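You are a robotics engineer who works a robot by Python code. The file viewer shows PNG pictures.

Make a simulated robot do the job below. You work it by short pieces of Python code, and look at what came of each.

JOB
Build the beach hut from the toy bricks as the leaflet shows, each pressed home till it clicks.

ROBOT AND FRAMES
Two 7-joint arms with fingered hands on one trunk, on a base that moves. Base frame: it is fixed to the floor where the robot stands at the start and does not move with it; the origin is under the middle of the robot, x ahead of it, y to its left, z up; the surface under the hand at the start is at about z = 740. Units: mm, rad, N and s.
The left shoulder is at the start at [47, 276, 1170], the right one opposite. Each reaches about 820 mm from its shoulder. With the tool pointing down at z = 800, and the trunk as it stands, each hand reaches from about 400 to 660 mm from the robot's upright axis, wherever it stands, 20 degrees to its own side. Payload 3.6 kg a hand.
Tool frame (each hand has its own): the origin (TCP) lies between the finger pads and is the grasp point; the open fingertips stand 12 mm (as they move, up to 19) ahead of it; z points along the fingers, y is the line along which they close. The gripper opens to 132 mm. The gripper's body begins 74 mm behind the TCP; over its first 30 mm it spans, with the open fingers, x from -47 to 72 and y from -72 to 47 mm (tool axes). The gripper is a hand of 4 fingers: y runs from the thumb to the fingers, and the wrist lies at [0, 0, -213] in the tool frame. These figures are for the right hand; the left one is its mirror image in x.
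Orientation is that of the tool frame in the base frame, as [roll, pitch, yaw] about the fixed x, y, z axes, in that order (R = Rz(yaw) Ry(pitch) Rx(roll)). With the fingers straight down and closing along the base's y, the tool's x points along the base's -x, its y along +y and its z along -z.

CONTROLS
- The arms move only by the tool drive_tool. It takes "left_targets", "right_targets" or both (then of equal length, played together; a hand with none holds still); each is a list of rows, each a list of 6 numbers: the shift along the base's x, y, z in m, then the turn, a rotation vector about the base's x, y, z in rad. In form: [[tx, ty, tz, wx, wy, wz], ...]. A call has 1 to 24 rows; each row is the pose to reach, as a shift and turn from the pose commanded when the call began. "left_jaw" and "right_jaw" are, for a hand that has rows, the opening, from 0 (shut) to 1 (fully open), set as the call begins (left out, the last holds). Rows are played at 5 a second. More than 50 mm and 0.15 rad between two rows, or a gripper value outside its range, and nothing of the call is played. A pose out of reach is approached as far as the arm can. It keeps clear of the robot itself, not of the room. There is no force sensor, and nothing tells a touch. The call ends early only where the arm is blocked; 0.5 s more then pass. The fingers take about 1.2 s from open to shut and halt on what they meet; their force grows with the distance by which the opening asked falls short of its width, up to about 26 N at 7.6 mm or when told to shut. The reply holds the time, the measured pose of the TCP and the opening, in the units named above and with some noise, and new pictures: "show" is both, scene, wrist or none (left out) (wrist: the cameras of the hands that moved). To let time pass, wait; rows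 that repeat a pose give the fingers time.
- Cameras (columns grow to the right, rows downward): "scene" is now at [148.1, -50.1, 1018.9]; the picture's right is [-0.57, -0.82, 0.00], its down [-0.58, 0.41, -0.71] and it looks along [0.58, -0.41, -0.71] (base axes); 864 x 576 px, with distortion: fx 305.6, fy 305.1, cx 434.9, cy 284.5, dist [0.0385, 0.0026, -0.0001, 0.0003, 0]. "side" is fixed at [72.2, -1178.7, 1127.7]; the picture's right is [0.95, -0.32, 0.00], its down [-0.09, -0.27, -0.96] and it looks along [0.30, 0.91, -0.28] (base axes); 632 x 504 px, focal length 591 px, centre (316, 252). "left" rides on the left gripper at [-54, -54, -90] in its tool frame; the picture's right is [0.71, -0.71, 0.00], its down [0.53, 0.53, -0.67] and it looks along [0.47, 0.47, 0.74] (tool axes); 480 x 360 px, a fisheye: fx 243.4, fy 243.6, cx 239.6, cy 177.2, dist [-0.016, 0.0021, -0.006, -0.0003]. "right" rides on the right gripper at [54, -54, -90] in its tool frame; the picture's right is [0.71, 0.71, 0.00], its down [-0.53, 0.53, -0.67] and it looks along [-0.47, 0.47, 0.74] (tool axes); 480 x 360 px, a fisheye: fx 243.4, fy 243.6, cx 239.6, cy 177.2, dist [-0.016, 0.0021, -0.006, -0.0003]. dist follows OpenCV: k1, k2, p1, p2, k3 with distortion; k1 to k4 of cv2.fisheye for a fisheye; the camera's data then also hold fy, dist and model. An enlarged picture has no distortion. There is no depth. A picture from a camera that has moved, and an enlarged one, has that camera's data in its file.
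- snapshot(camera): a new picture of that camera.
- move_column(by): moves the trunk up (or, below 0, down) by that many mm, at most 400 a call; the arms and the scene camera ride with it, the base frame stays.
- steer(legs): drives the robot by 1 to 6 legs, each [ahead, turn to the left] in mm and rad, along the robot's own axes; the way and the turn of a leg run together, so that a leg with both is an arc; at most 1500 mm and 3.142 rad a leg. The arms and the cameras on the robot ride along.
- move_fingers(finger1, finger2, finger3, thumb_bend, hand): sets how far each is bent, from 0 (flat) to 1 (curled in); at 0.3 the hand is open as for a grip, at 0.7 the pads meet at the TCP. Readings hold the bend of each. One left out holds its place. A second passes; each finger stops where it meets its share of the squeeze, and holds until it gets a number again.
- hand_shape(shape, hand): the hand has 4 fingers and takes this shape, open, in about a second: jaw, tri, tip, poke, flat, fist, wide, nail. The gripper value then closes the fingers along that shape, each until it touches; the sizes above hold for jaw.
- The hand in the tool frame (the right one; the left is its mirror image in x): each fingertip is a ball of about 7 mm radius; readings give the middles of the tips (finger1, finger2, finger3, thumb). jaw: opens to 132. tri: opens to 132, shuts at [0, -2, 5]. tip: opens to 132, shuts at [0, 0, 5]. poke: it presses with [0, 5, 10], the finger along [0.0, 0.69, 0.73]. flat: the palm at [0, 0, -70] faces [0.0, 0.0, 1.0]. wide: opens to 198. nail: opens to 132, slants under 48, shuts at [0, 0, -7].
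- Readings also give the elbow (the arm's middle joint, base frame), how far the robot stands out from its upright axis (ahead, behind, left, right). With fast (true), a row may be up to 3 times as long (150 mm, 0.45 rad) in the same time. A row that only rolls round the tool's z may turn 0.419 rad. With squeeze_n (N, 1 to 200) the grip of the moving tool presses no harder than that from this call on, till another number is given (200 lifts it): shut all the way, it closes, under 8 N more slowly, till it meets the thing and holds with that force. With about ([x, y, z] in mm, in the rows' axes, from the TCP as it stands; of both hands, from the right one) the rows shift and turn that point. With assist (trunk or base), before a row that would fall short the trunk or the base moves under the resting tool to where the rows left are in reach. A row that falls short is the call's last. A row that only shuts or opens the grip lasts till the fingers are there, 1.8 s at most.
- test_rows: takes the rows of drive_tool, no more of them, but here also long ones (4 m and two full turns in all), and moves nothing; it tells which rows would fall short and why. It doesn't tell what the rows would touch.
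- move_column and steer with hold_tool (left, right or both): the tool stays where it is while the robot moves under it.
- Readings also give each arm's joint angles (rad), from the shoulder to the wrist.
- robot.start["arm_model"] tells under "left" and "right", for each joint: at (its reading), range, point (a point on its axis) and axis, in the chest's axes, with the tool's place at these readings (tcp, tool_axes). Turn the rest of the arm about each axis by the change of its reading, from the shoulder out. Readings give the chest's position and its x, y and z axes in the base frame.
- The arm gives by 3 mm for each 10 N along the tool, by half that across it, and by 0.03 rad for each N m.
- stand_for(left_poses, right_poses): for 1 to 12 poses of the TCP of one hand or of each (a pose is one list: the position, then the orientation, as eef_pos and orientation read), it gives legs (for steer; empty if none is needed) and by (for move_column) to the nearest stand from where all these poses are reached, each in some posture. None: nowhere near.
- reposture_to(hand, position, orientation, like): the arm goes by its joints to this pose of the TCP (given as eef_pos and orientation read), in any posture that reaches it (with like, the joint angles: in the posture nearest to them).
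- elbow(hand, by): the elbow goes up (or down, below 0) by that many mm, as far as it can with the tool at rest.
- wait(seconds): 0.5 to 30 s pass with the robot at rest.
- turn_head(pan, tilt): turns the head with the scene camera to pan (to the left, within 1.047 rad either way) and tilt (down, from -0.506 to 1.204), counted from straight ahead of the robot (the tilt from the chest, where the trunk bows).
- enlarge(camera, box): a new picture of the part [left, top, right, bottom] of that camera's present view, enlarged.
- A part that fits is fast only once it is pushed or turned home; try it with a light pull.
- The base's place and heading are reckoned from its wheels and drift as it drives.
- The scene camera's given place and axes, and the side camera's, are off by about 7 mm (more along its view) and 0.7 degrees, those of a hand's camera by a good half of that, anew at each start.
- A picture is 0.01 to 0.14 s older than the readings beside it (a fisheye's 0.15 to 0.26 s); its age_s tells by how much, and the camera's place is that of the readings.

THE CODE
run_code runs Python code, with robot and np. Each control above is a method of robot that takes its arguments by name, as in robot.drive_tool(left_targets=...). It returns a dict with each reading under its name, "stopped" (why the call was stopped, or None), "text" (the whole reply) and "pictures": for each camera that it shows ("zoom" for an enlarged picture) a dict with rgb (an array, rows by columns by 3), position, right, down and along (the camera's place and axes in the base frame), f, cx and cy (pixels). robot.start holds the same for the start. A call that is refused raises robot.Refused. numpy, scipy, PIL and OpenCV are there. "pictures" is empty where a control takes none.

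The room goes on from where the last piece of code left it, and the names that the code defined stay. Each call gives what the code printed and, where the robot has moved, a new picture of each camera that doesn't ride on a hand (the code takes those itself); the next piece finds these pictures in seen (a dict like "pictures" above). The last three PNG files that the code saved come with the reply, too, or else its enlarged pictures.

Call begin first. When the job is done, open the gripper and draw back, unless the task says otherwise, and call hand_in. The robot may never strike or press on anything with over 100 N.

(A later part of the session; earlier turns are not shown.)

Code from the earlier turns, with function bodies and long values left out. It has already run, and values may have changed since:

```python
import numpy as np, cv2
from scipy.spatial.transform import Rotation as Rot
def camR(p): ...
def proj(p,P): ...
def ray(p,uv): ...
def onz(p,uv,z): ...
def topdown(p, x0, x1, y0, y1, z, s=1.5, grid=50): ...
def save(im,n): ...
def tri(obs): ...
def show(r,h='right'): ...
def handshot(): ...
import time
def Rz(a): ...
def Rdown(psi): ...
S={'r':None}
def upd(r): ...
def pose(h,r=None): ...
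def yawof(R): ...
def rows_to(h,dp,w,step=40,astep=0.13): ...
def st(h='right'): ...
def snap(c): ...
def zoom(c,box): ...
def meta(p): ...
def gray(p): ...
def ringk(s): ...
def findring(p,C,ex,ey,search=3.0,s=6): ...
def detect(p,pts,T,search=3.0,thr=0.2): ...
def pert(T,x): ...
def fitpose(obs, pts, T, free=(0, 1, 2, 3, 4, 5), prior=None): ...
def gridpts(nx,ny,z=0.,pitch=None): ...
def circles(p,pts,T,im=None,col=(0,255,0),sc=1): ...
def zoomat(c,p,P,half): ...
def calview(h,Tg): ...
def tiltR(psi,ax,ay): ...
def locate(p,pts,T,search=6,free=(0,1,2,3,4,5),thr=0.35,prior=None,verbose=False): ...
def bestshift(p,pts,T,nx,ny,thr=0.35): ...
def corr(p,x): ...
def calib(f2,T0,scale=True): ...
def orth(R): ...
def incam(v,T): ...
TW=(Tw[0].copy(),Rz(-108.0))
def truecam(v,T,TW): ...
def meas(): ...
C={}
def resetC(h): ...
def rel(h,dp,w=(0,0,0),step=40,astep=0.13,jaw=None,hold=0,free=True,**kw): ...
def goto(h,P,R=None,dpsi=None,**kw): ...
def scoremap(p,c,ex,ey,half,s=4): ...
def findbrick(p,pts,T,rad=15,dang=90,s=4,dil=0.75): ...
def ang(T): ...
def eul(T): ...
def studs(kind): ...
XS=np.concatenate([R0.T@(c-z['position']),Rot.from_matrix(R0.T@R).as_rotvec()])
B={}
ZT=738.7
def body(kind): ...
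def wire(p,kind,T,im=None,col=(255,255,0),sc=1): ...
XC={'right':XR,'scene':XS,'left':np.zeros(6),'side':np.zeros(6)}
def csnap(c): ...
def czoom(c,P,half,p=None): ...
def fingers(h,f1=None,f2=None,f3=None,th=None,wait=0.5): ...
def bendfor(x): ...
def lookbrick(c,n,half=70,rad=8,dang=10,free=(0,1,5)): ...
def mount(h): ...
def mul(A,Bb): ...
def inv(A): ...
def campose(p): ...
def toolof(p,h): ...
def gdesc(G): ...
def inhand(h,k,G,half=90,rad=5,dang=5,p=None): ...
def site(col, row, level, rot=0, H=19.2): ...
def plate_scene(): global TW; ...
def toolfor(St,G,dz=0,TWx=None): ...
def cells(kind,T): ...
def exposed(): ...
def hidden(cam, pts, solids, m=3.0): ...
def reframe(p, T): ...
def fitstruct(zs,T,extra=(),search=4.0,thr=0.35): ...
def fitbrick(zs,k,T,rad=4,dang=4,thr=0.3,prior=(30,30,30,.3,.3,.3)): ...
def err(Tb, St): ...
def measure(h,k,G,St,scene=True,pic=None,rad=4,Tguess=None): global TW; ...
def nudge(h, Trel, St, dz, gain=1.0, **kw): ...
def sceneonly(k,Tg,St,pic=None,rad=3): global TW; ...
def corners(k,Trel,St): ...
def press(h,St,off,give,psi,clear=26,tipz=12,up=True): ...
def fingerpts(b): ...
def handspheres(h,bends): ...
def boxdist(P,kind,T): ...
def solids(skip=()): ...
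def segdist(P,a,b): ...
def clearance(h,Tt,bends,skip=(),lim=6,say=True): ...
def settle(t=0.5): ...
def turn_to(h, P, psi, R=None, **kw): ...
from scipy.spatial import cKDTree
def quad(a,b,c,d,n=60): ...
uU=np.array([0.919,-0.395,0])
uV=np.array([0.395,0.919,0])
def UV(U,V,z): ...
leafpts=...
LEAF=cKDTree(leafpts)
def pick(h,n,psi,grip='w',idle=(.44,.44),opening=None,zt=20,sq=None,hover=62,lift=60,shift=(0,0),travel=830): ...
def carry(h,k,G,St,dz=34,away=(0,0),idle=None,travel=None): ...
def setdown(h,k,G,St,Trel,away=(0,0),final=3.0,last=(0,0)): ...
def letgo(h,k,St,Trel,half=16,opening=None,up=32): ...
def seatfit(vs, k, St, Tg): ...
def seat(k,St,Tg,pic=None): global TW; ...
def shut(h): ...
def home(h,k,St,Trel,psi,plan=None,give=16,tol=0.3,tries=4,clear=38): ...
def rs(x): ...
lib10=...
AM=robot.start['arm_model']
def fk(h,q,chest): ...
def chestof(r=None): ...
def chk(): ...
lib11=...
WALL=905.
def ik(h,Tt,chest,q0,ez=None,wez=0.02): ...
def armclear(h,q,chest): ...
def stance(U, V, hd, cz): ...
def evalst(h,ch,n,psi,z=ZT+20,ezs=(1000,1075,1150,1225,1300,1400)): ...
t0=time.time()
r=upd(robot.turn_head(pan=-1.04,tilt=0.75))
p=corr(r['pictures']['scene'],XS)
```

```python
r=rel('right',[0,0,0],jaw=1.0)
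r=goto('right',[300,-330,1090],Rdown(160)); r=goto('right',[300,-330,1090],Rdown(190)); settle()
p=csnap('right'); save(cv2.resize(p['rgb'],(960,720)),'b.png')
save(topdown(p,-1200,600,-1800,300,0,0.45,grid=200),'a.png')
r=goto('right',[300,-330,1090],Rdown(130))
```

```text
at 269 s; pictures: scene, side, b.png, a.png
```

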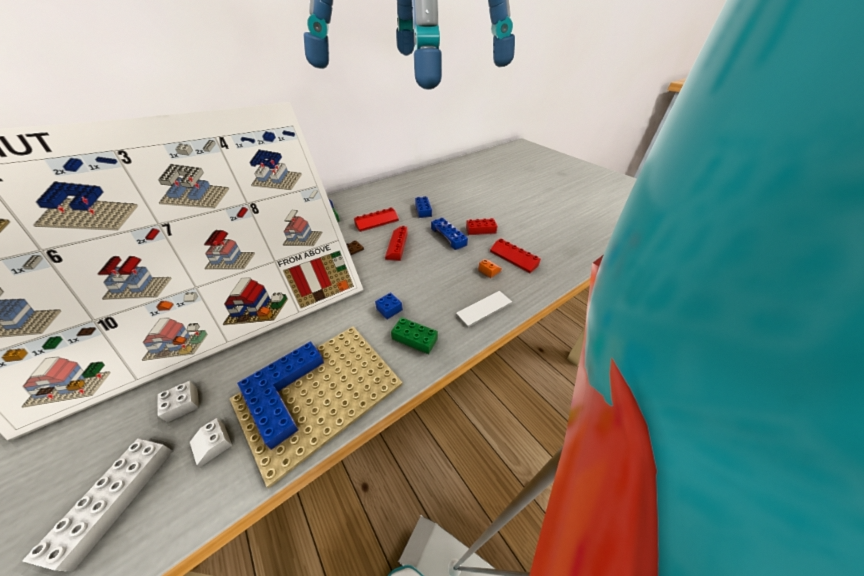

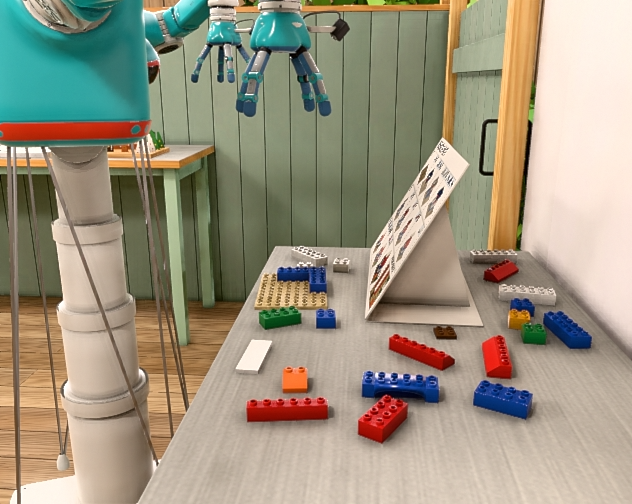

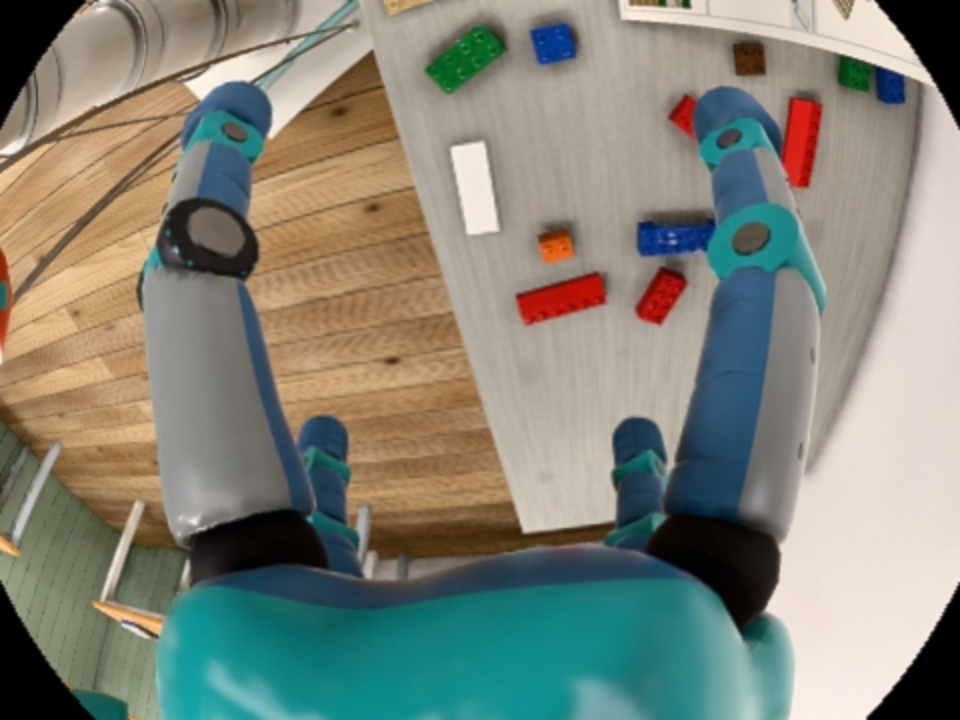

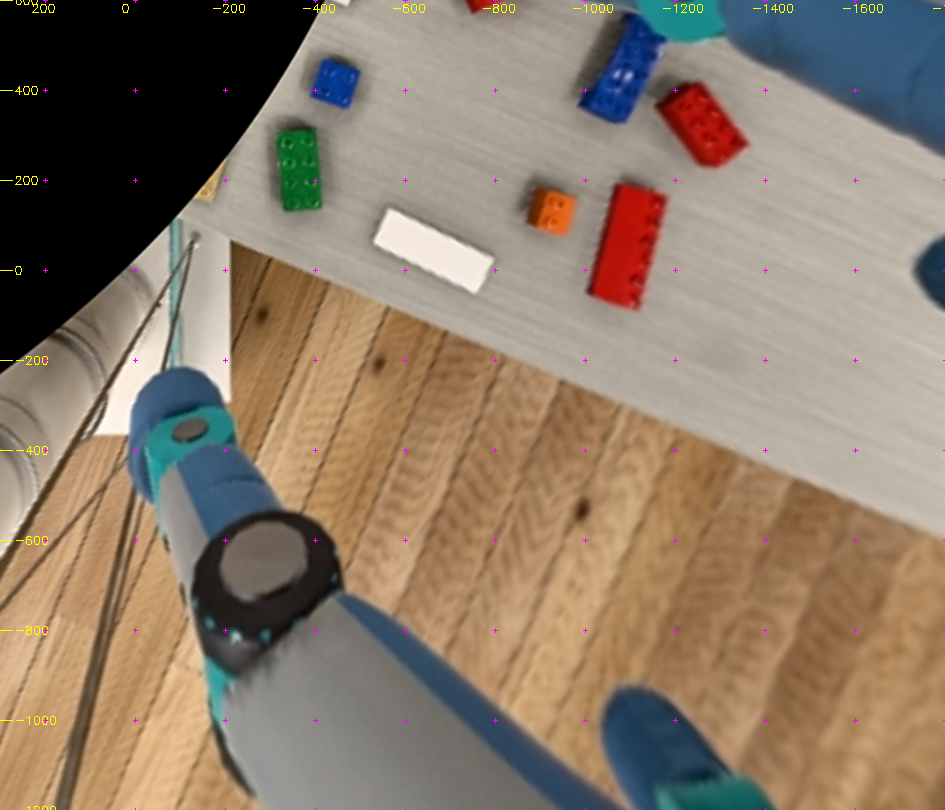

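```python
r=upd(robot.turn_head(pan=0.3,tilt=1.0)); p=corr(r['pictures']['scene'],XS); save(p['rgb'],'leg.png'); pleg=p
def where():
    x,y,hd=S['r']['robot x, y, heading']; P=np.array([x,y,0]); print('base UV',(P@uU).round(0),(P@uV).round(0),'heading',round(np.degrees(hd-np.arctan2(uU[1],uU[0])),1),S['r']['stands out'])
r=upd(robot.steer(legs=[[0,np.radians(66.7)],[-650,0],[0,np.radians(-17)],[370,0]])); where(); print(r['stopped'])
r=upd(robot.turn_head(pan=-1.04,tilt=1.1)); st()
```

```text
base UV 125.0 -295.0 heading 74.3 [411.0, 258.0, 614.0, 639.0]
None
right t 282.3 p [ 445.3 -296.9 1089.8] psi -179.5 z [-0.003  0.004 -1.   ] w 131.6 q [0.757, 1.464, -0.504, 2.398, -1.419, 1.709, 0.417] el [533.3, -568.2, 1257.5]
at 282 s; pictures: scene, side, leg.png
```

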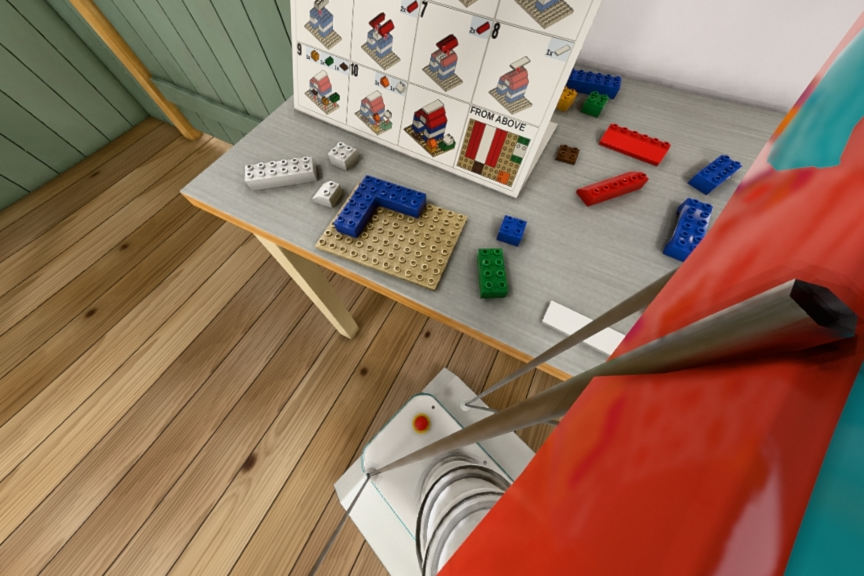

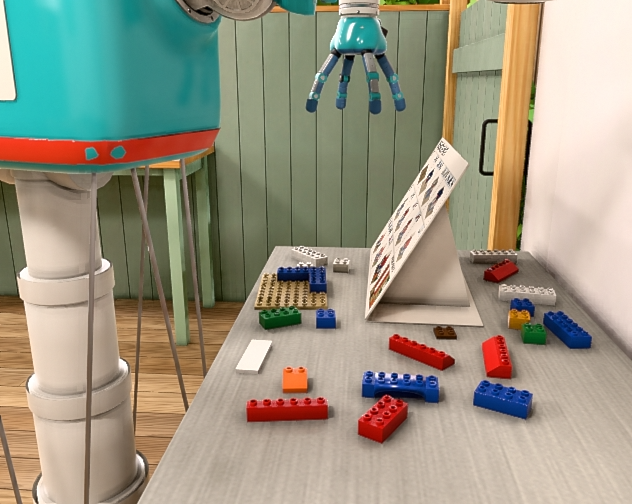

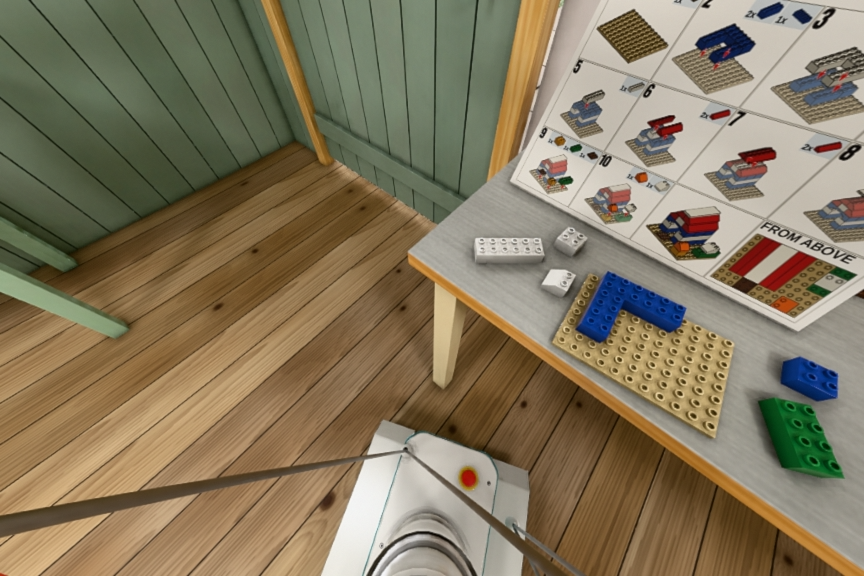

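```python
lib12 = r'''
SIDE=[(np.zeros(3),np.eye(3))]; TAB=[(np.zeros(3),np.array([uU,uV,[0,0,1.]]).T)]
TAB[0]=(TAB[0][0],orth(TAB[0][1]))
def UV(U,V,z): return TAB[0][0]+TAB[0][1]@[U,V,z]
def toUV(P): return (np.asarray(P)-TAB[0][0])@TAB[0][1]
def tang(): return ang(TAB[0])
def csnap(c):
    p=corr(snap(c),XC[c])
    return reframe(p,inv(SIDE[0])) if c=='side' else p
def czoom(c,P,half,p=None):
    p=p or csnap(c); z=corr(zoomat(c,p,P,half),XC[c])
    return reframe(z,inv(SIDE[0])) if c=='side' else z
def shiftmap(D):
    global TW,LEAF,leafpts,uU,uV
    TW=mul(D,TW); SIDE[0]=mul(D,SIDE[0]); TAB[0]=mul(D,TAB[0])
    for n in B: B[n]=(B[n][0],mul(D,B[n][1]))
    leafpts=D[0]+leafpts@D[1].T; LEAF=cKDTree(leafpts); uU=TAB[0][1][:,0]; uV=TAB[0][1][:,1]
def relocalise(ref='g4',rad=35):
    k,T=B[ref]; z=czoom('scene',T[0],60); T2,scv=findbrick(z,studs(k),T,rad=rad,dang=6)
    print('  ref',ref,round(scv,2),(T2[0]-T[0]).round(1),round(ang(T2)-ang(T),1))
    assert scv>0.45
    d=detect(z,studs(k),T2,2,0.3); T2,e=fitpose([(z,d)],studs(k),T2,free=(0,1,5))
    Tg=mul(mul(T2,inv(T)),TW); z=czoom('scene',Tg[0],85)
    Ts,ns,es=fitstruct([z],Tg,search=6); Ts=(Ts[0]*[1,1,0]+[0,0,TW[0][2]],Rz(ang(Ts)),Ts[0][2])
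    D=mul(Ts[:2],inv(TW)); print('  drift at plate',(Ts[0]-TW[0]).round(1),round(ang(D),2),ns,round(es,2),'z',Ts[2].round(1))
    shiftmap(D); resetC('right'); resetC('left'); where()
def where():
    x,y,hd=S['r']['robot x, y, heading']; print('base UV',toUV([x,y,0])[:2].round(0),'heading',round(np.degrees(hd)-tang(),1))
def armclear(h,q=None,chest=None):
    q=S['r'][h+'_joint angles'] if q is None else q; chest=chest or chestof()
    T,P,A=fk(h,q,chest); out={}
    for name,a,b,r in [('upper',P[1],P[3],58),('elbow',P[3],P[3],85),('fore',P[3],P[5],55),('wrist',P[5],P[5],62),('hand',P[5],T[0]-90*T[1][:,2],48)]:
        W=np.linspace(a,b,10)
        out[name]=(round(float((LEAF.query(W)[0]-r).min())),round(float((WALL-toUV(W)[:,0]-r).min())))
    return out
'''
open('lib12.py','w').write(lib12); exec(lib12)
for uv in [(434,383),(443,389),(452,380)]: print('leg',toUV(onz(pleg,np.array(uv,float),0)).round(0))
relocalise()
s0=csnap('scene'); sd=csnap('side')
for uv in [(349,339),(359,332)]: print('leg',toUV(onz(s0,np.array(uv,float),0)).round(0))
# the right front stay: a plane from each camera
def plane(p,a,b): n=np.cross(ray(p,np.array(a,float)),ray(p,np.array(b,float))); return n/np.linalg.norm(n),n@p['position']/np.linalg.norm(n)
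n1,d1=plane(s0,(468,403),(675,272))
for a,b in [((183,170),(205,375)),((135,172),(186,408))]:
    n2,d2=plane(sd,a,b)
    for z_ in (250,740,1000): print(z_,toUV(np.linalg.solve([n1,n2,[0,0,1]],[d1,d2,z_])).round(0))
```

```text
leg [341. 266.   0.]
leg [346. 228.   0.]
leg [390. 224.   0.]
  ref g4 0.71 [15.1  2.8  0. ] 1.0
  drift at plate [11.7  4.3  0. ] 1.45 82 0.03 z 749.5
base UV [ 108. -297.] heading 72.8
leg [341. 236.   0.]
leg [380. 219.   0.]
250 [ 300. -225.  250.]
740 [ 280. -228.  740.]
1000 [ 269. -230. 1000.]
250 [ 292. -220.  250.]
740 [ 212. -186.  740.]
1000 [ 170. -168. 1000.]
at 282 s; pictures: 611_zoom.png, 613_zoom.png
```

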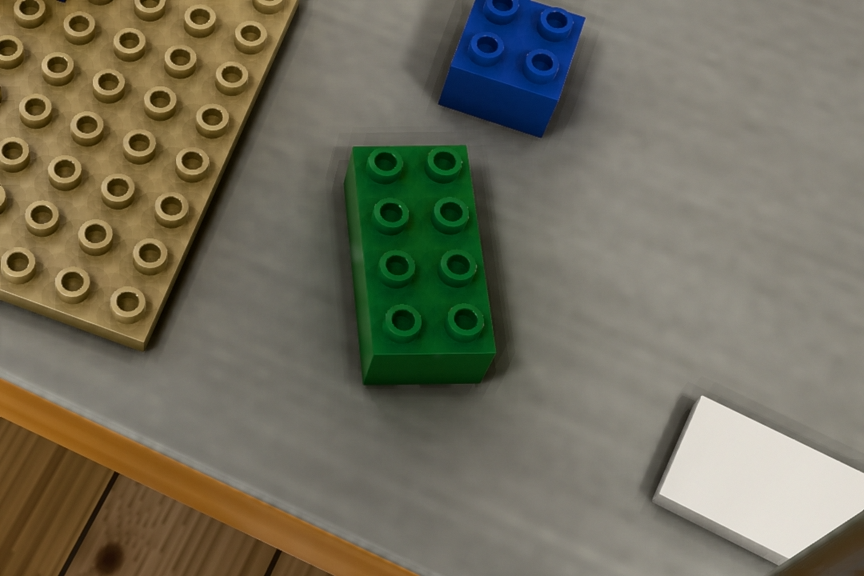

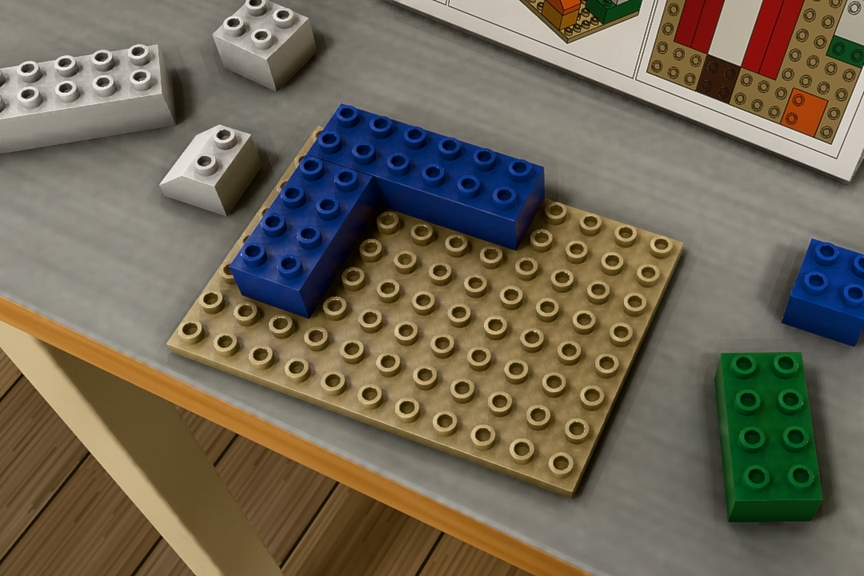

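```python
def stance(U,V,hd,cz):
    a=tang()+hd; pitch=np.interp(cz,[1147,1247,1346],[0.029,0.0076,0.0015])
    return (UV(U,V,cz)+Rz(a)@[3,0,0],Rz(a)@Rot.from_euler('y',pitch).as_matrix())
def evalst(h,ch,n,psi,z=ZT+20,ezs=(1100,1150,1200,1250,1400)):
    T=B[n][1]; o=[]
    q0=[1.3,1.0,-1.3,1.2,-1.7,1.3,0] 
    for ez in ezs:
        Tt=(np.array([*T[0][:2],z]),Rdown(psi)); best=None
        for q7 in (-1.5,1.5):
            q0[6]=q7; q,e,P=ik(h,Tt,ch,q0,ez)
            if best is None or e<best[1]: best=(q,e,P)
        q,e,P=best
        if e<3:
            c=armclear(h,q,ch); o.append((int(P[3][2]),min(v[0] for v in c.values()))); ql=q
    return (sorted(set(o)),ql.round(2)) if o else None
for stn in [(138,-200,88,1247),(140,-70,88,1247),(140,-70,88,1280),(100,30,90,1247),(100,100,90,1270)]:
    ch=stance(*stn); print(stn)
    for n in ['b6b','y2','b2b','w6b','rd','w6c','br','rb','b4b']:
        o=evalst('right',ch,n,120)
        if o: print('   ',n,*o)
```

```text
(138, -200, 88, 1247)
    b6b [(1100, 68), (1150, 77), (1199, 84), (1236, 86), (1239, 85)] [ 0.25  1.63 -1.8   1.33 -0.01  0.3  -0.87]
    y2 [(1100, 20), (1150, 27), (1200, 33), (1249, 38)] [-0.13  1.66 -1.21  1.6  -1.31  0.24  0.36]
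    b2b [(1100, 16), (1150, 35), (1200, 47), (1246, 50), (1251, 49)] [ 0.89  1.54 -2.4   1.47 -0.02  0.17 -0.66]
    w6b [(1100, 23), (1150, 49), (1199, 61), (1234, 60), (1236, 60)] [ 1.    1.4  -2.5   1.27 -0.01  0.32 -0.54]
    rd [(1100, 12), (1149, 31), (1197, 31)] [ 1.04  1.15 -2.4   0.91 -0.26  0.58 -0.13]
    br [(1100, -28), (1150, -28), (1200, -28), (1249, -28)] [-0.35  1.65 -1.11  2.03 -2.83  0.38  1.85]
    rb [(1100, 66), (1150, 66), (1260, 66)] [-0.91  1.57 -0.66  1.79 -2.78  0.12  1.61]
    b4b [(1099, 179)] [-1.07  0.24  0.75  1.66 -2.15  1.17 -0.5 ]
(140, -70, 88, 1247)
    b6b [(1100, 32), (1149, 51), (1200, 78)] [ 0.34  1.47 -2.47  1.24 -1.91 -0.62  1.23]
    y2 [(1100, -7), (1150, 8), (1200, 21), (1255, 38)] [-0.55  1.64 -1.08  1.58 -2.68 -0.1   1.62]
    b2b [(1100, -9), (1150, 17), (1200, 38), (1250, 51)] [ 0.33  1.66 -2.02  1.54 -2.3  -0.19  1.43]
    w6b [(1100, 7), (1150, 38), (1200, 57), (1244, 66), (1248, 66)] [ 0.47  1.63 -2.01  1.44 -0.02  0.21 -0.81]
    rd [(1100, 15), (1149, 38), (1199, 48), (1239, 46), (1242, 45)] [ 1.04  1.4  -2.5   1.34 -0.13  0.27 -0.41]
    w6c [(1100, 14), (1149, 34), (1199, 39)] [ 0.85  1.31 -1.96  1.03 -0.78  0.59  0.12]
    br [(1100, -28)] [-1.09  0.23  0.57  1.93 -2.32  1.18 -0.18]
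    rb [(1099, 66)] [-1.06  0.27  0.77  1.59 -2.12  1.16 -0.55]
    b4b [(1099, 175)] [-1.07  0.2   0.96  1.28 -2.    1.15 -1.  ]
(140, -70, 88, 1280)
    b6b [(1100, 21), (1150, 45), (1199, 66)] [-0.85  1.12 -0.13  1.1  -1.26  0.63 -0.44]
    y2 [(1100, -13), (1150, 4), (1200, 19), (1252, 38)] [-0.17  1.57 -1.55  1.48 -2.11 -0.17  1.12]
    b2b [(1100, -15), (1150, 14), (1200, 36), (1248, 50)] [ 0.31  1.54 -2.04  1.43 -2.18 -0.22  1.35]
    w6b [(1100, 1), (1150, 34), (1199, 55), (1244, 66), (1247, 65)] [ 0.35  1.53 -1.9   1.33 -0.01  0.22 -0.81]
    rd [(1100, 7), (1149, 34), (1199, 46), (1238, 45), (1241, 43)] [ 0.91  1.32 -2.42  1.22 -0.01  0.28 -0.5 ]
    w6c [(1100, 4), (1149, 28), (1199, 34), (1206, 30)] [ 0.97  1.09 -2.48  0.87 -0.01  0.52 -0.3 ]
    br [(1100, -28), (1150, -28), (1254, -28)] [-1.09  1.23 -0.43  1.81 -2.68  0.3   1.19]
    rb [(1100, 66), (1149, 66), (1255, 65), (1256, 65)] [-1.07  1.26 -0.59  1.48 -2.83 -0.08  1.36]
    b4b [(1100, 168), (1149, 175)] [-1.11  0.33  0.68  1.15 -1.8   0.93 -0.99]
(100, 30, 90, 1247)
    b6b [(1100, -7), (1149, 26)] [-0.88  1.    0.03  0.67 -1.02  0.85 -0.98]
    y2 [(1100, -35), (1149, -15), (1200, 25)] [-0.19  1.49 -1.95  1.24 -1.93 -0.61  1.08]
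    b2b [(1100, -25), (1149, 0), (1200, 36)] [ 0.15  1.49 -2.29  1.24 -1.91 -0.62  1.19]
    w6b [(1100, -12), (1149, 15), (1200, 46)] [ 0.42  1.46 -2.52  1.19 -2.   -0.61  1.39]
    rd [(1100, -8), (1149, 18), (1200, 35), (1235, 40), (1237, 40)] [ 0.5   1.59 -2.04  1.31 -0.01  0.31 -0.76]
    w6c [(1100, -2), (1149, 22), (1199, 34), (1220, 33), (1223, 33)] [ 0.87  1.42 -2.38  1.14 -0.01  0.42 -0.55]
    br [(1099, -28)] [-1.09  0.16  0.82  1.61 -2.13  1.16 -0.63]
    rb [(1099, 54), (1204, 29)] [-0.94  1.25 -1.1   1.1  -2.26 -0.57  0.98]
(100, 100, 90, 1270)
    y2 [(1100, -36), (1149, -17), (1202, 18)] [-0.76  1.27 -1.11  0.93 -2.61 -0.56  1.4 ]
    b2b [(1100, -27), (1149, -5), (1201, 32)] [-0.43  1.38 -1.58  1.01 -2.28 -0.58  1.33]
    w6b [(1100, -18), (1149, 8), (1199, 36)] [-0.87  1.16 -0.24  1.   -0.94  0.6  -0.67]
    rd [(1100, -18), (1150, 9), (1199, 30), (1236, 41), (1239, 40)] [-0.01  1.56 -1.55  1.26 -0.    0.3  -0.91]
    w6c [(1100, -10), (1150, 17), (1199, 34), (1230, 38), (1232, 37)] [ 0.56  1.48 -2.09  1.17 -0.01  0.35 -0.69]
    br [(1099, -28)] [-1.    0.12  1.    1.32 -2.11  1.16 -0.95]
    rb [(1100, 17), (1148, 23)] [-1.01  0.7   0.07  0.48 -0.78  0.84 -1.54]
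at 282 s; pictures: none, as the robot has not moved
```

```python
r=upd(robot.steer(legs=[[0,np.radians(27)],[-130,0],[0,np.radians(-12)],[90,0]])); where()
r=upd(robot.turn_head(pan=-0.85,tilt=1.0))
relocalise()
ch=chestof()
for n in ['b4b','rb','ra','arch','br','rc','or','tile','b2a','g4','w2','w6a','ws','b6b','y2','b2b','w6b']:
    o=evalst('right',ch,n,120,ezs=(1100,1150,1200))
    print('   ',n,*(o or ['-']))
st()
```

```text
base UV [ 136. -337.] heading 87.9
  ref g4 0.71 [1.2 0.6 0. ] 0.0
  drift at plate [0.8 0.7 0. ] 0.22 82 0.03 z 749.5
base UV [ 135. -337.] heading 87.6
    b4b [(1100, 179), (1150, 179)] [-1.07  0.73  0.3   1.83 -2.15  0.96  0.21]
    rb [(1100, 66), (1150, 66), (1200, 66)] [-0.78  1.33 -0.2   1.79 -2.    0.7   0.72]
    ra [(1100, 58), (1150, 58), (1200, 58)] [-0.57  1.42 -0.58  2.09 -2.45  0.74  1.37]
    arch [(1100, 172), (1150, 172), (1200, 172)] [-1.07  1.11 -0.26  2.16 -2.69  0.75  1.17]
    br [(1100, -28), (1150, -28), (1200, -28)] [-0.2   1.49 -0.79  1.9  -2.13  0.71  1.19]
    rc -
    or -
    tile -
    b2a [(1100, 63), (1149, 63), (1199, 63)] [ 1.17  0.99 -2.4   2.18 -2.77  0.76  2.68]
    g4 [(1099, 22), (1149, 83)] [ 1.03  0.87 -2.14  2.21 -2.63  0.99  2.62]
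    w2 [(1100, 51), (1149, 53), (1199, 53)] [ 1.29  0.72 -2.16  1.2  -1.25  0.62  1.24]
    w6a [(1099, 118), (1149, 118)] [ 1.2   0.48 -1.87  0.81 -1.31  0.88  1.16]
    ws [(1099, 65), (1149, 108), (1199, 118)] [ 1.32  0.64 -2.12  1.34 -1.48  0.65  1.59]
    b6b [(1100, 84), (1150, 89), (1199, 89)] [ 0.22  1.49 -1.25  1.15 -1.04  0.61  0.04]
    y2 [(1100, 31), (1150, 35), (1199, 36)] [ 0.13  1.49 -1.04  1.4  -1.48  0.65  0.5 ]
    b2b [(1100, 26), (1149, 38), (1199, 45)] [ 0.6   1.41 -1.59  1.18 -1.13  0.61  0.3 ]
    w6b [(1100, 16), (1149, 38), (1180, 37)] [ 1.02  1.08 -2.52  0.75 -0.02  0.66 -0.27]
right t 288.1 p [ 432.8 -231.5 1090.4] psi -164.3 z [-0.003  0.004 -1.   ] w 131.6 q [0.757, 1.464, -0.504, 2.398, -1.419, 1.709, 0.419] el [593.6, -469.0, 1259.7]
at 288 s; pictures: scene, side, 619_zoom.png, 621_zoom.png
```

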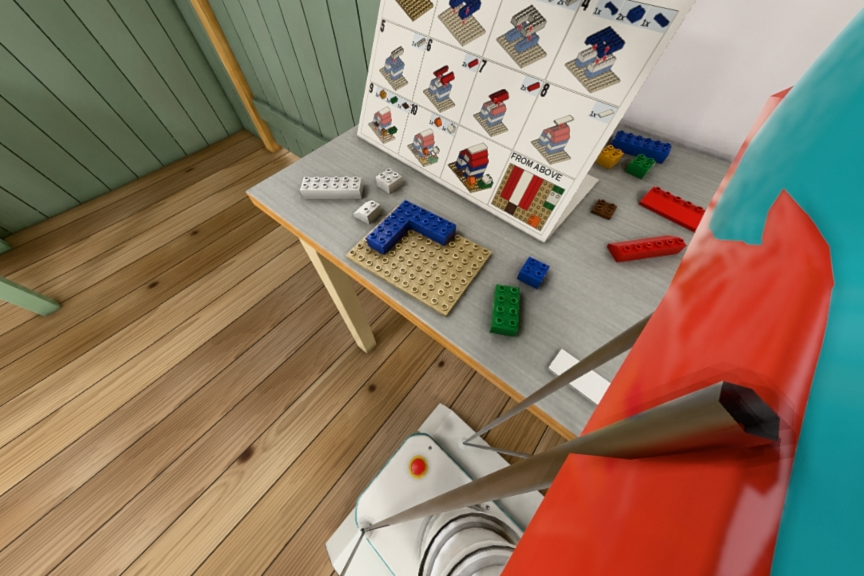

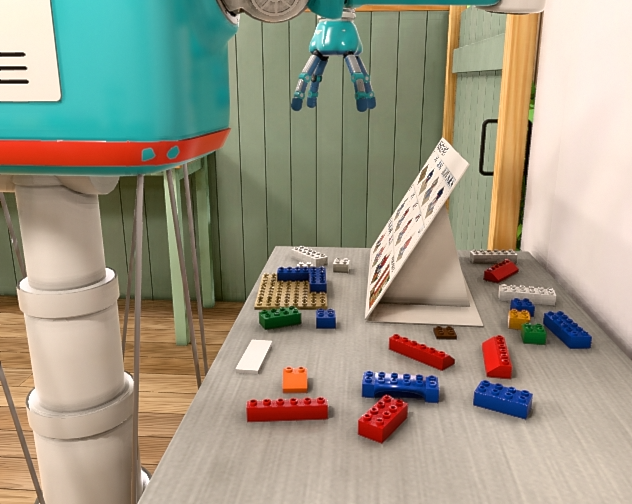

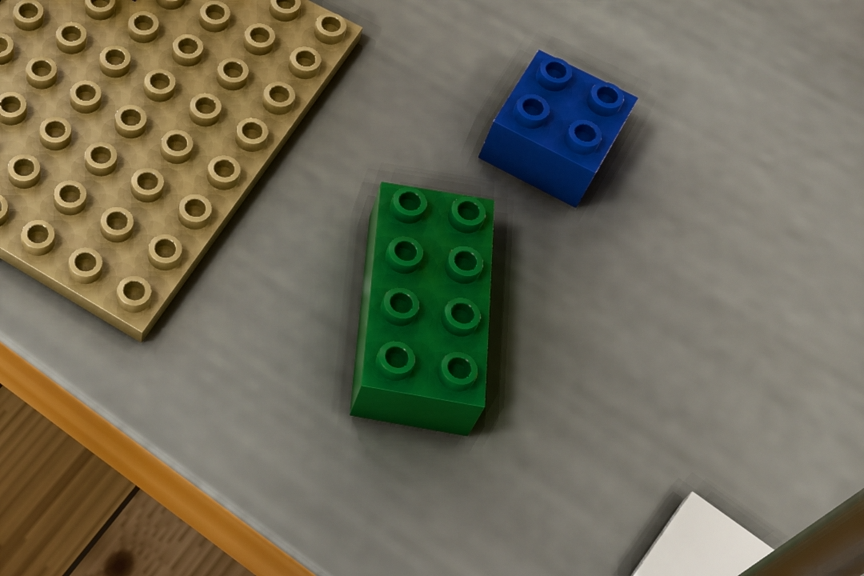

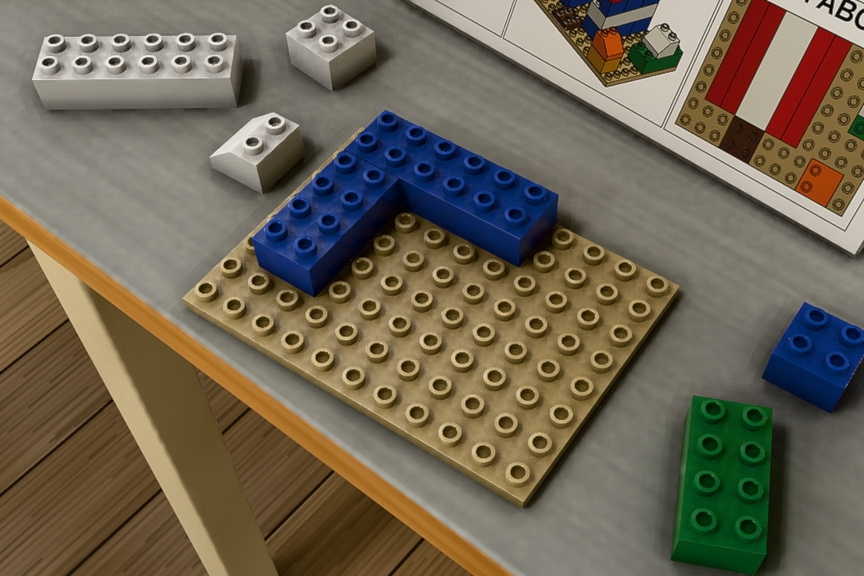

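```python
lib13 = r'''
def safego(h,P,R=None,seg=60,ez=None,lim=8,quiet=True,step=30):
    p0,R0=C[h][0].copy(),C[h][1].copy(); P=np.array(P,float)
    w=np.zeros(3) if R is None else Rot.from_matrix(R@R0.T).as_rotvec()
    n=int(max(1,np.ceil(np.linalg.norm(P-p0)/seg),np.ceil(np.linalg.norm(w)/0.5))); worst=(999,)
    for i in range(1,n+1):
        Tt=(p0+(P-p0)*i/n,Rot.from_rotvec(w*i/n).as_matrix()@R0)
        if ez and S['r'][h+'_elbow'][2]<ez-12:
            upd(robot.elbow(hand=h,by=float(ez-S['r'][h+'_elbow'][2])))
        q,e,PP=ik(h,Tt,chestof(),S['r'][h+'_joint angles'])
        c=armclear(h,q); m=min(min(v) for v in c.values())
        if m<lim or e>4:
            st(h); raise Exception('halted before step %d/%d: miss %.1f, clearance %s'%(i,n,e,c))
        r=goto(h,Tt[0],Tt[1],step=step)
        c=armclear(h); m=min(min(v) for v in c.values()); worst=min(worst,(m,i))
        if not quiet: print('  ',toUV(pose(h)[0]).round(0),'elbow z',r[h+'_elbow'][2],np.round(r[h+'_joint angles'],2),m)
        if r['stopped'] or np.linalg.norm(pose(h)[0]-C[h][0])>6: st(h); raise Exception('fell short')
    print('  at',toUV(C[h][0]).round(0),'elbow z',r[h+'_elbow'][2],'least arm clearance',worst[0],'q',np.round(r[h+'_joint angles'],2))
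    return r
'''
open('lib13.py','w').write(lib13); exec(lib13)
T=B['b4b'][1]
safego('right',UV(620,-300,1070),Rdown(150),quiet=False)
safego('right',[*T[0][:2],950],Rdown(ang(T)+180),quiet=False)
safego('right',[*T[0][:2],830],quiet=False)
clearance('right',(np.array([*T[0][:2],ZT+20]),Rdown(ang(T)+180)),[0,.56,0,.56],skip=['b4b'],lim=20)
```

```text
right t 288.1 p [ 432.8 -231.5 1090.4] psi -164.3 z [-0.003  0.004 -1.   ] w 131.6 q [0.757, 1.464, -0.504, 2.398, -1.419, 1.709, 0.419] el [593.6, -469.0, 1259.7]
Traceback (most recent call last):
  File "code50", line 24, in <module>
    safego('right',UV(620,-300,1070),Rdown(150),quiet=False)
    ~~~~~~^^^^^^^^^^^^^^^^^^^^^^^^^^^^^^^^^^^^^^^^^^^^^^^^^^
Exception: halted before step 1/5: miss 13.9, clearance {'upper': (291, 129), 'elbow': (281, 102), 'fore': (273, 132), 'wrist': (285, 328), 'hand': (201, 342)}
at 288 s; pictures: none, as the robot has not moved
```

```python
safego('right',UV(660,-120,1080),Rdown(165),quiet=False)
safego('right',UV(720,-300,1070),Rdown(140),quiet=False)
safego('right',[*T[0][:2],950],Rdown(ang(T)+180),quiet=False)
safego('right',[*T[0][:2],830],quiet=False)
clearance('right',(np.array([*T[0][:2],ZT+20]),Rdown(ang(T)+180)),[0,.56,0,.56],skip=['b4b'],lim=20)
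```

```text
[ 521.  -70. 1086.] elbow z 1309.2 [ 0.53  1.72 -0.4   2.39 -1.36  1.52  0.34] 98
   [ 570.  -85. 1085.] elbow z 1402.1 [ 0.36  2.1  -0.46  2.36 -1.23  1.17  0.18] 128
   [ 615. -105. 1082.] elbow z 1442.6 [ 0.4   2.28 -0.69  2.31 -1.13  1.    0.05] 140
   [ 661. -120. 1082.] elbow z 1456.1 [ 0.43  2.36 -0.86  2.23 -1.06  0.94 -0.05] 126
  at [ 660. -120. 1080.] elbow z 1456.1 least arm clearance 98 q [ 0.43  2.36 -0.86  2.23 -1.06  0.94 -0.05]
   [ 675. -165. 1079.] elbow z 1475.5 [ 0.47  2.49 -1.05  2.28 -1.    0.84 -0.12] 122
right t 292.5 p [ 574.7 -407.7 1079. ] psi 158.9 z [ 0.004  0.001 -1.   ] w 131.6 q [0.466, 2.492, -1.051, 2.285, -1.005, 0.838, -0.115] el [448.5, -596.2, 1475.5]
Traceback (most recent call last):
  File "code51", line 3, in <module>
    safego('right',UV(720,-300,1070),Rdown(140),quiet=False)
    ~~~~~~^^^^^^^^^^^^^^^^^^^^^^^^^^^^^^^^^^^^^^^^^^^^^^^^^^
Exception: halted before step 2/4: miss 11.5, clearance {'upper': (344, 226), 'elbow': (454, 199), 'fore': (231, 161), 'wrist': (224, 154), 'hand': (118, 168)}
at 292 s; pictures: scene, side
```

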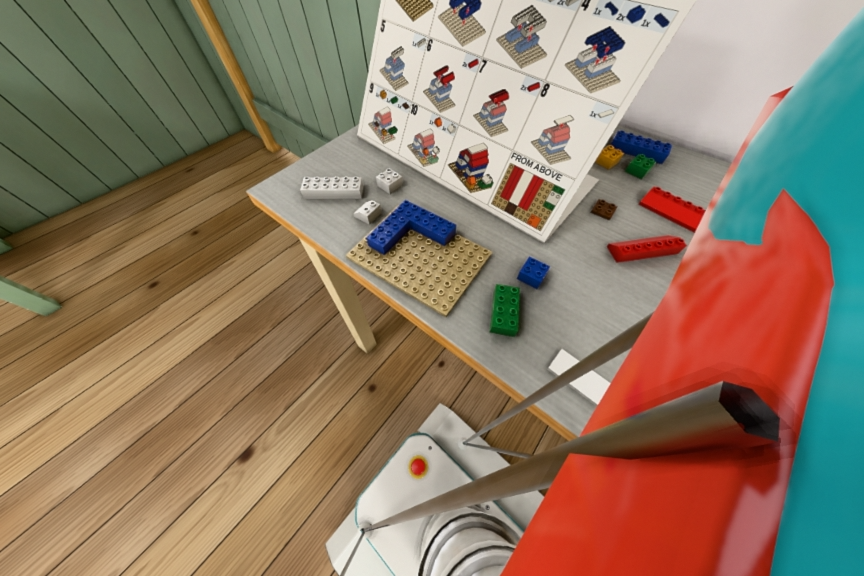

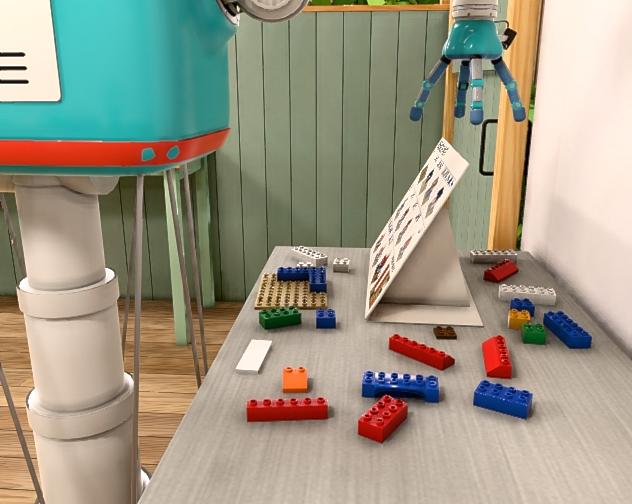

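```python
lib14 = r'''
def ik(h,Tt,chest,q0,ez=None,wez=0.02):
    rg=np.array(AM[h]['range']); lo=rg[:,0]+.03; hi=rg[:,1]-.03; q=np.clip(np.array(q0,float),lo,hi)
    for it in range(60):
        T,P,A=fk(h,q,chest)
        e=np.r_[Tt[0]-T[0],200*Rot.from_matrix(Tt[1]@T[1].T).as_rotvec()]
        J=np.r_[np.cross(A,T[0]-P).T,200*A.T]
        if ez is not None:
            Je=np.cross(A,P[3]-P)[:,2]; Je[3:]=0
            e=np.r_[e,wez*5*(ez-P[3][2])]; J=np.r_[J,wez*5*Je[None]]
        for _ in range(2):
            dq=np.linalg.solve(J.T@J+25*np.eye(7),J.T@e)
            bad=((q<=lo+1e-6)&(dq<0))|((q>=hi-1e-6)&(dq>0))
            if not bad.any(): break
            J=J.copy(); J[:,bad]=0
        dq*=min(1,0.4/max(np.abs(dq).max(),1e-9))
        q=np.clip(q+dq,lo,hi)
        if np.abs(dq).max()<1e-3: break
    T,P,A=fk(h,q,chest)
    return q,np.linalg.norm(np.r_[Tt[0]-T[0],200*Rot.from_matrix(Tt[1]@T[1].T).as_rotvec()]),P
'''
open('lib14.py','w').write(lib14); exec(lib14)
safego('right',UV(720,-290,1050),Rdown(140),quiet=False)
safego('right',[*T[0][:2],950],Rdown(ang(T)+180),quiet=False)
safego('right',[*T[0][:2],830],quiet=False)
clearance('right',(np.array([*T[0][:2],ZT+20]),Rdown(ang(T)+180)),[0,.56,0,.56],skip=['b4b'],lim=20)
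```

```text
[ 691. -206. 1069.] elbow z 1480.3 [ 0.52  2.56 -1.25  2.31 -1.    0.77 -0.15] 122
right t 293.3 p [ 574.4 -451.4 1068.6] psi 152.5 z [ 0.     0.001 -1.   ] w 131.6 q [0.515, 2.562, -1.246, 2.307, -1.002, 0.766, -0.154] el [430.0, -607.7, 1480.3]
Traceback (most recent call last):
  File "code52", line 24, in <module>
    safego('right',UV(720,-290,1050),Rdown(140),quiet=False)
    ~~~~~~^^^^^^^^^^^^^^^^^^^^^^^^^^^^^^^^^^^^^^^^^^^^^^^^^^
Exception: halted before step 2/3: miss 19.0, clearance {'upper': (345, 227), 'elbow': (455, 200), 'fore': (214, 147), 'wrist': (207, 140), 'hand': (110, 153)}
at 293 s; pictures: scene, side
```

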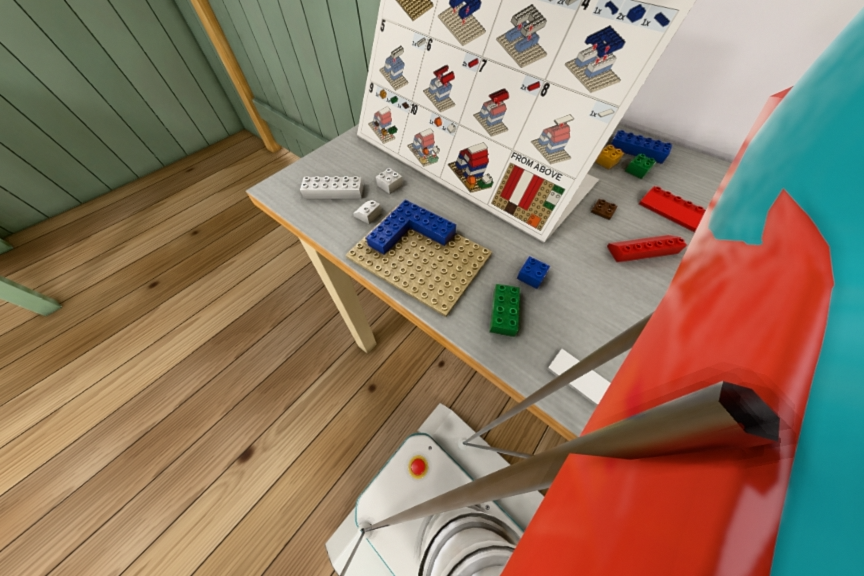

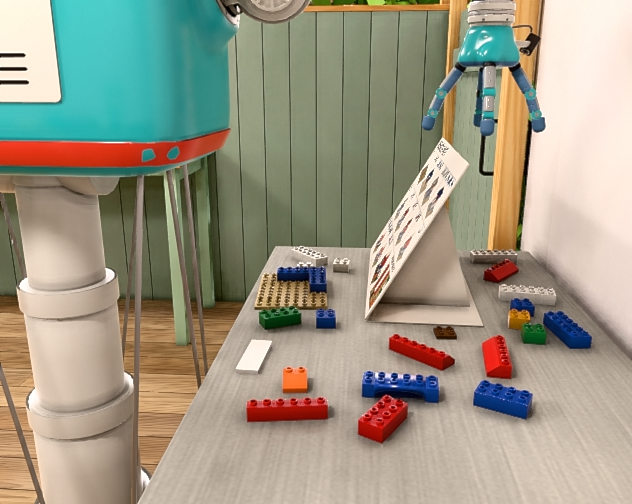

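```python
r=rel('right',[0,0,0],jaw=0.4)
def test(h,wps):
    p0,R0=C[h][:2]
    rows=[list((np.array(P)-p0)/1000)+list(Rot.from_matrix((R0 if R is None else R)@R0.T).as_rotvec()) for P,R in wps]
    print(robot.test_rows(**{h+'_targets':rows})['text'][:600])
wps=[(UV(760,-235,1030),Rdown(145)),(UV(760,-270,940),Rdown(140)),(UV(740,-330,870),Rdown(135)),([*T[0][:2],830],Rdown(133))]
test('right',wps)
for P,R in wps: safego('right',P,R,quiet=False)
clearance('right',(np.array([*T[0][:2],ZT+20]),Rdown(ang(T)+180)),[0,.56,0,.56],skip=['b4b'],lim=20)
```

```text
every row is in reach
right fingertips at the last pose, as now bent (base frame): [[540.0, -654.0, 825.0], [495.0, -652.0, 825.0], [497.0, -607.0, 825.0], [543.0, -608.0, 825.0]]
   [ 725. -219. 1050.] elbow z 1469.3 [ 0.51  2.51 -1.35  2.21 -0.99  0.73 -0.21] 114
   [ 759. -233. 1030.] elbow z 1452.9 [ 0.51  2.44 -1.45  2.09 -0.95  0.69 -0.28] 85
  at [ 760. -235. 1030.] elbow z 1452.9 least arm clearance 85 q [ 0.51  2.44 -1.45  2.09 -0.95  0.69 -0.28]
   [ 760. -251.  985.] elbow z 1437.0 [ 0.45  2.35 -1.54  2.09 -1.    0.54 -0.24] 83
   [ 760. -270.  940.] elbow z 1419.8 [ 0.38  2.25 -1.61  2.06 -1.06  0.38 -0.18] 85
  at [ 760. -270.  940.] elbow z 1419.8 least arm clearance 83 q [ 0.38  2.25 -1.61  2.06 -1.06  0.38 -0.18]
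   [ 749. -299.  902.] elbow z 1398.6 [ 0.28  2.16 -1.66  2.07 -1.13  0.21 -0.09] 95
   [ 740. -330.  868.] elbow z 1369.0 [ 0.11  2.06 -1.63  2.05 -1.26  0.05  0.06] 103
  at [ 740. -330.  870.] elbow z 1369.0 least arm clearance 95 q [ 0.11  2.06 -1.63  2.05 -1.26  0.05  0.06]
   [ 724. -360.  848.] elbow z 1351.4 [ 0.98  2.05 -2.55  2.03 -2.48  0.08  1.16] 112
right t 301.6 p [ 548.6 -606.4  847.8] psi 134.2 z [ 0.001 -0.003 -1.   ] w 53.9 q [0.983, 2.049, -2.553, 2.026, -2.484, 0.079, 1.155] el [530.6, -608.8, 1351.4]
Traceback (most recent call last):
  File "code53", line 9, in <module>
    for P,R in wps: safego('right',P,R,quiet=False)
                    ~~~~~~^^^^^^^^^^^^^^^^^^^^^^^^^
Exception: halted before step 2/2: miss 21.0, clearance {'upper': (310, 132), 'elbow': (310, 105), 'fore': (169, 134), 'wrist': (162, 127), 'hand': (173, 141)}
at 302 s; pictures: scene, side
```

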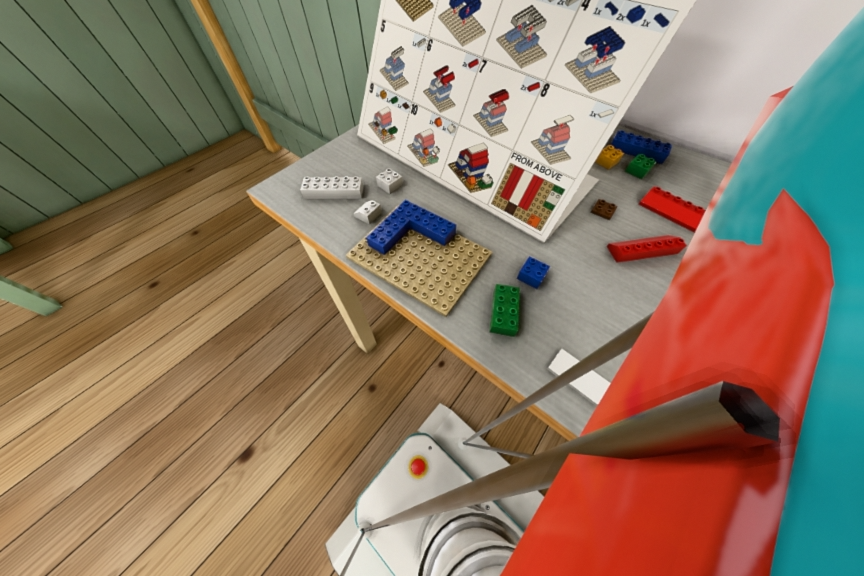

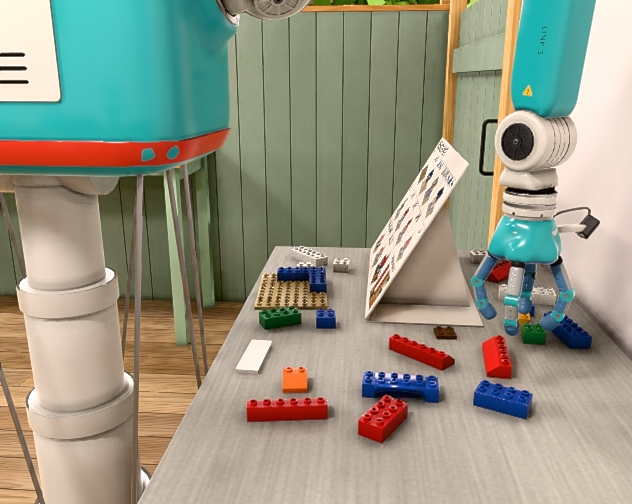

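```python
r=upd(robot.elbow(hand='right',by=-60)); st(); print(toUV(r['right_elbow']).round(0),armclear('right'))
```

```text
right t 302.1 p [ 547.8 -606.5  848.8] psi 134.2 z [-0.    -0.005 -1.   ] w 53.9 q [0.976, 2.051, -2.546, 2.03, -2.478, 0.08, 1.15] el [530.5, -607.4, 1349.0]
[ 708. -367. 1349.] {'upper': (320, 139), 'elbow': (329, 112), 'fore': (162, 128), 'wrist': (155, 121), 'hand': (160, 135)}
at 302 s; pictures: scene, side
```

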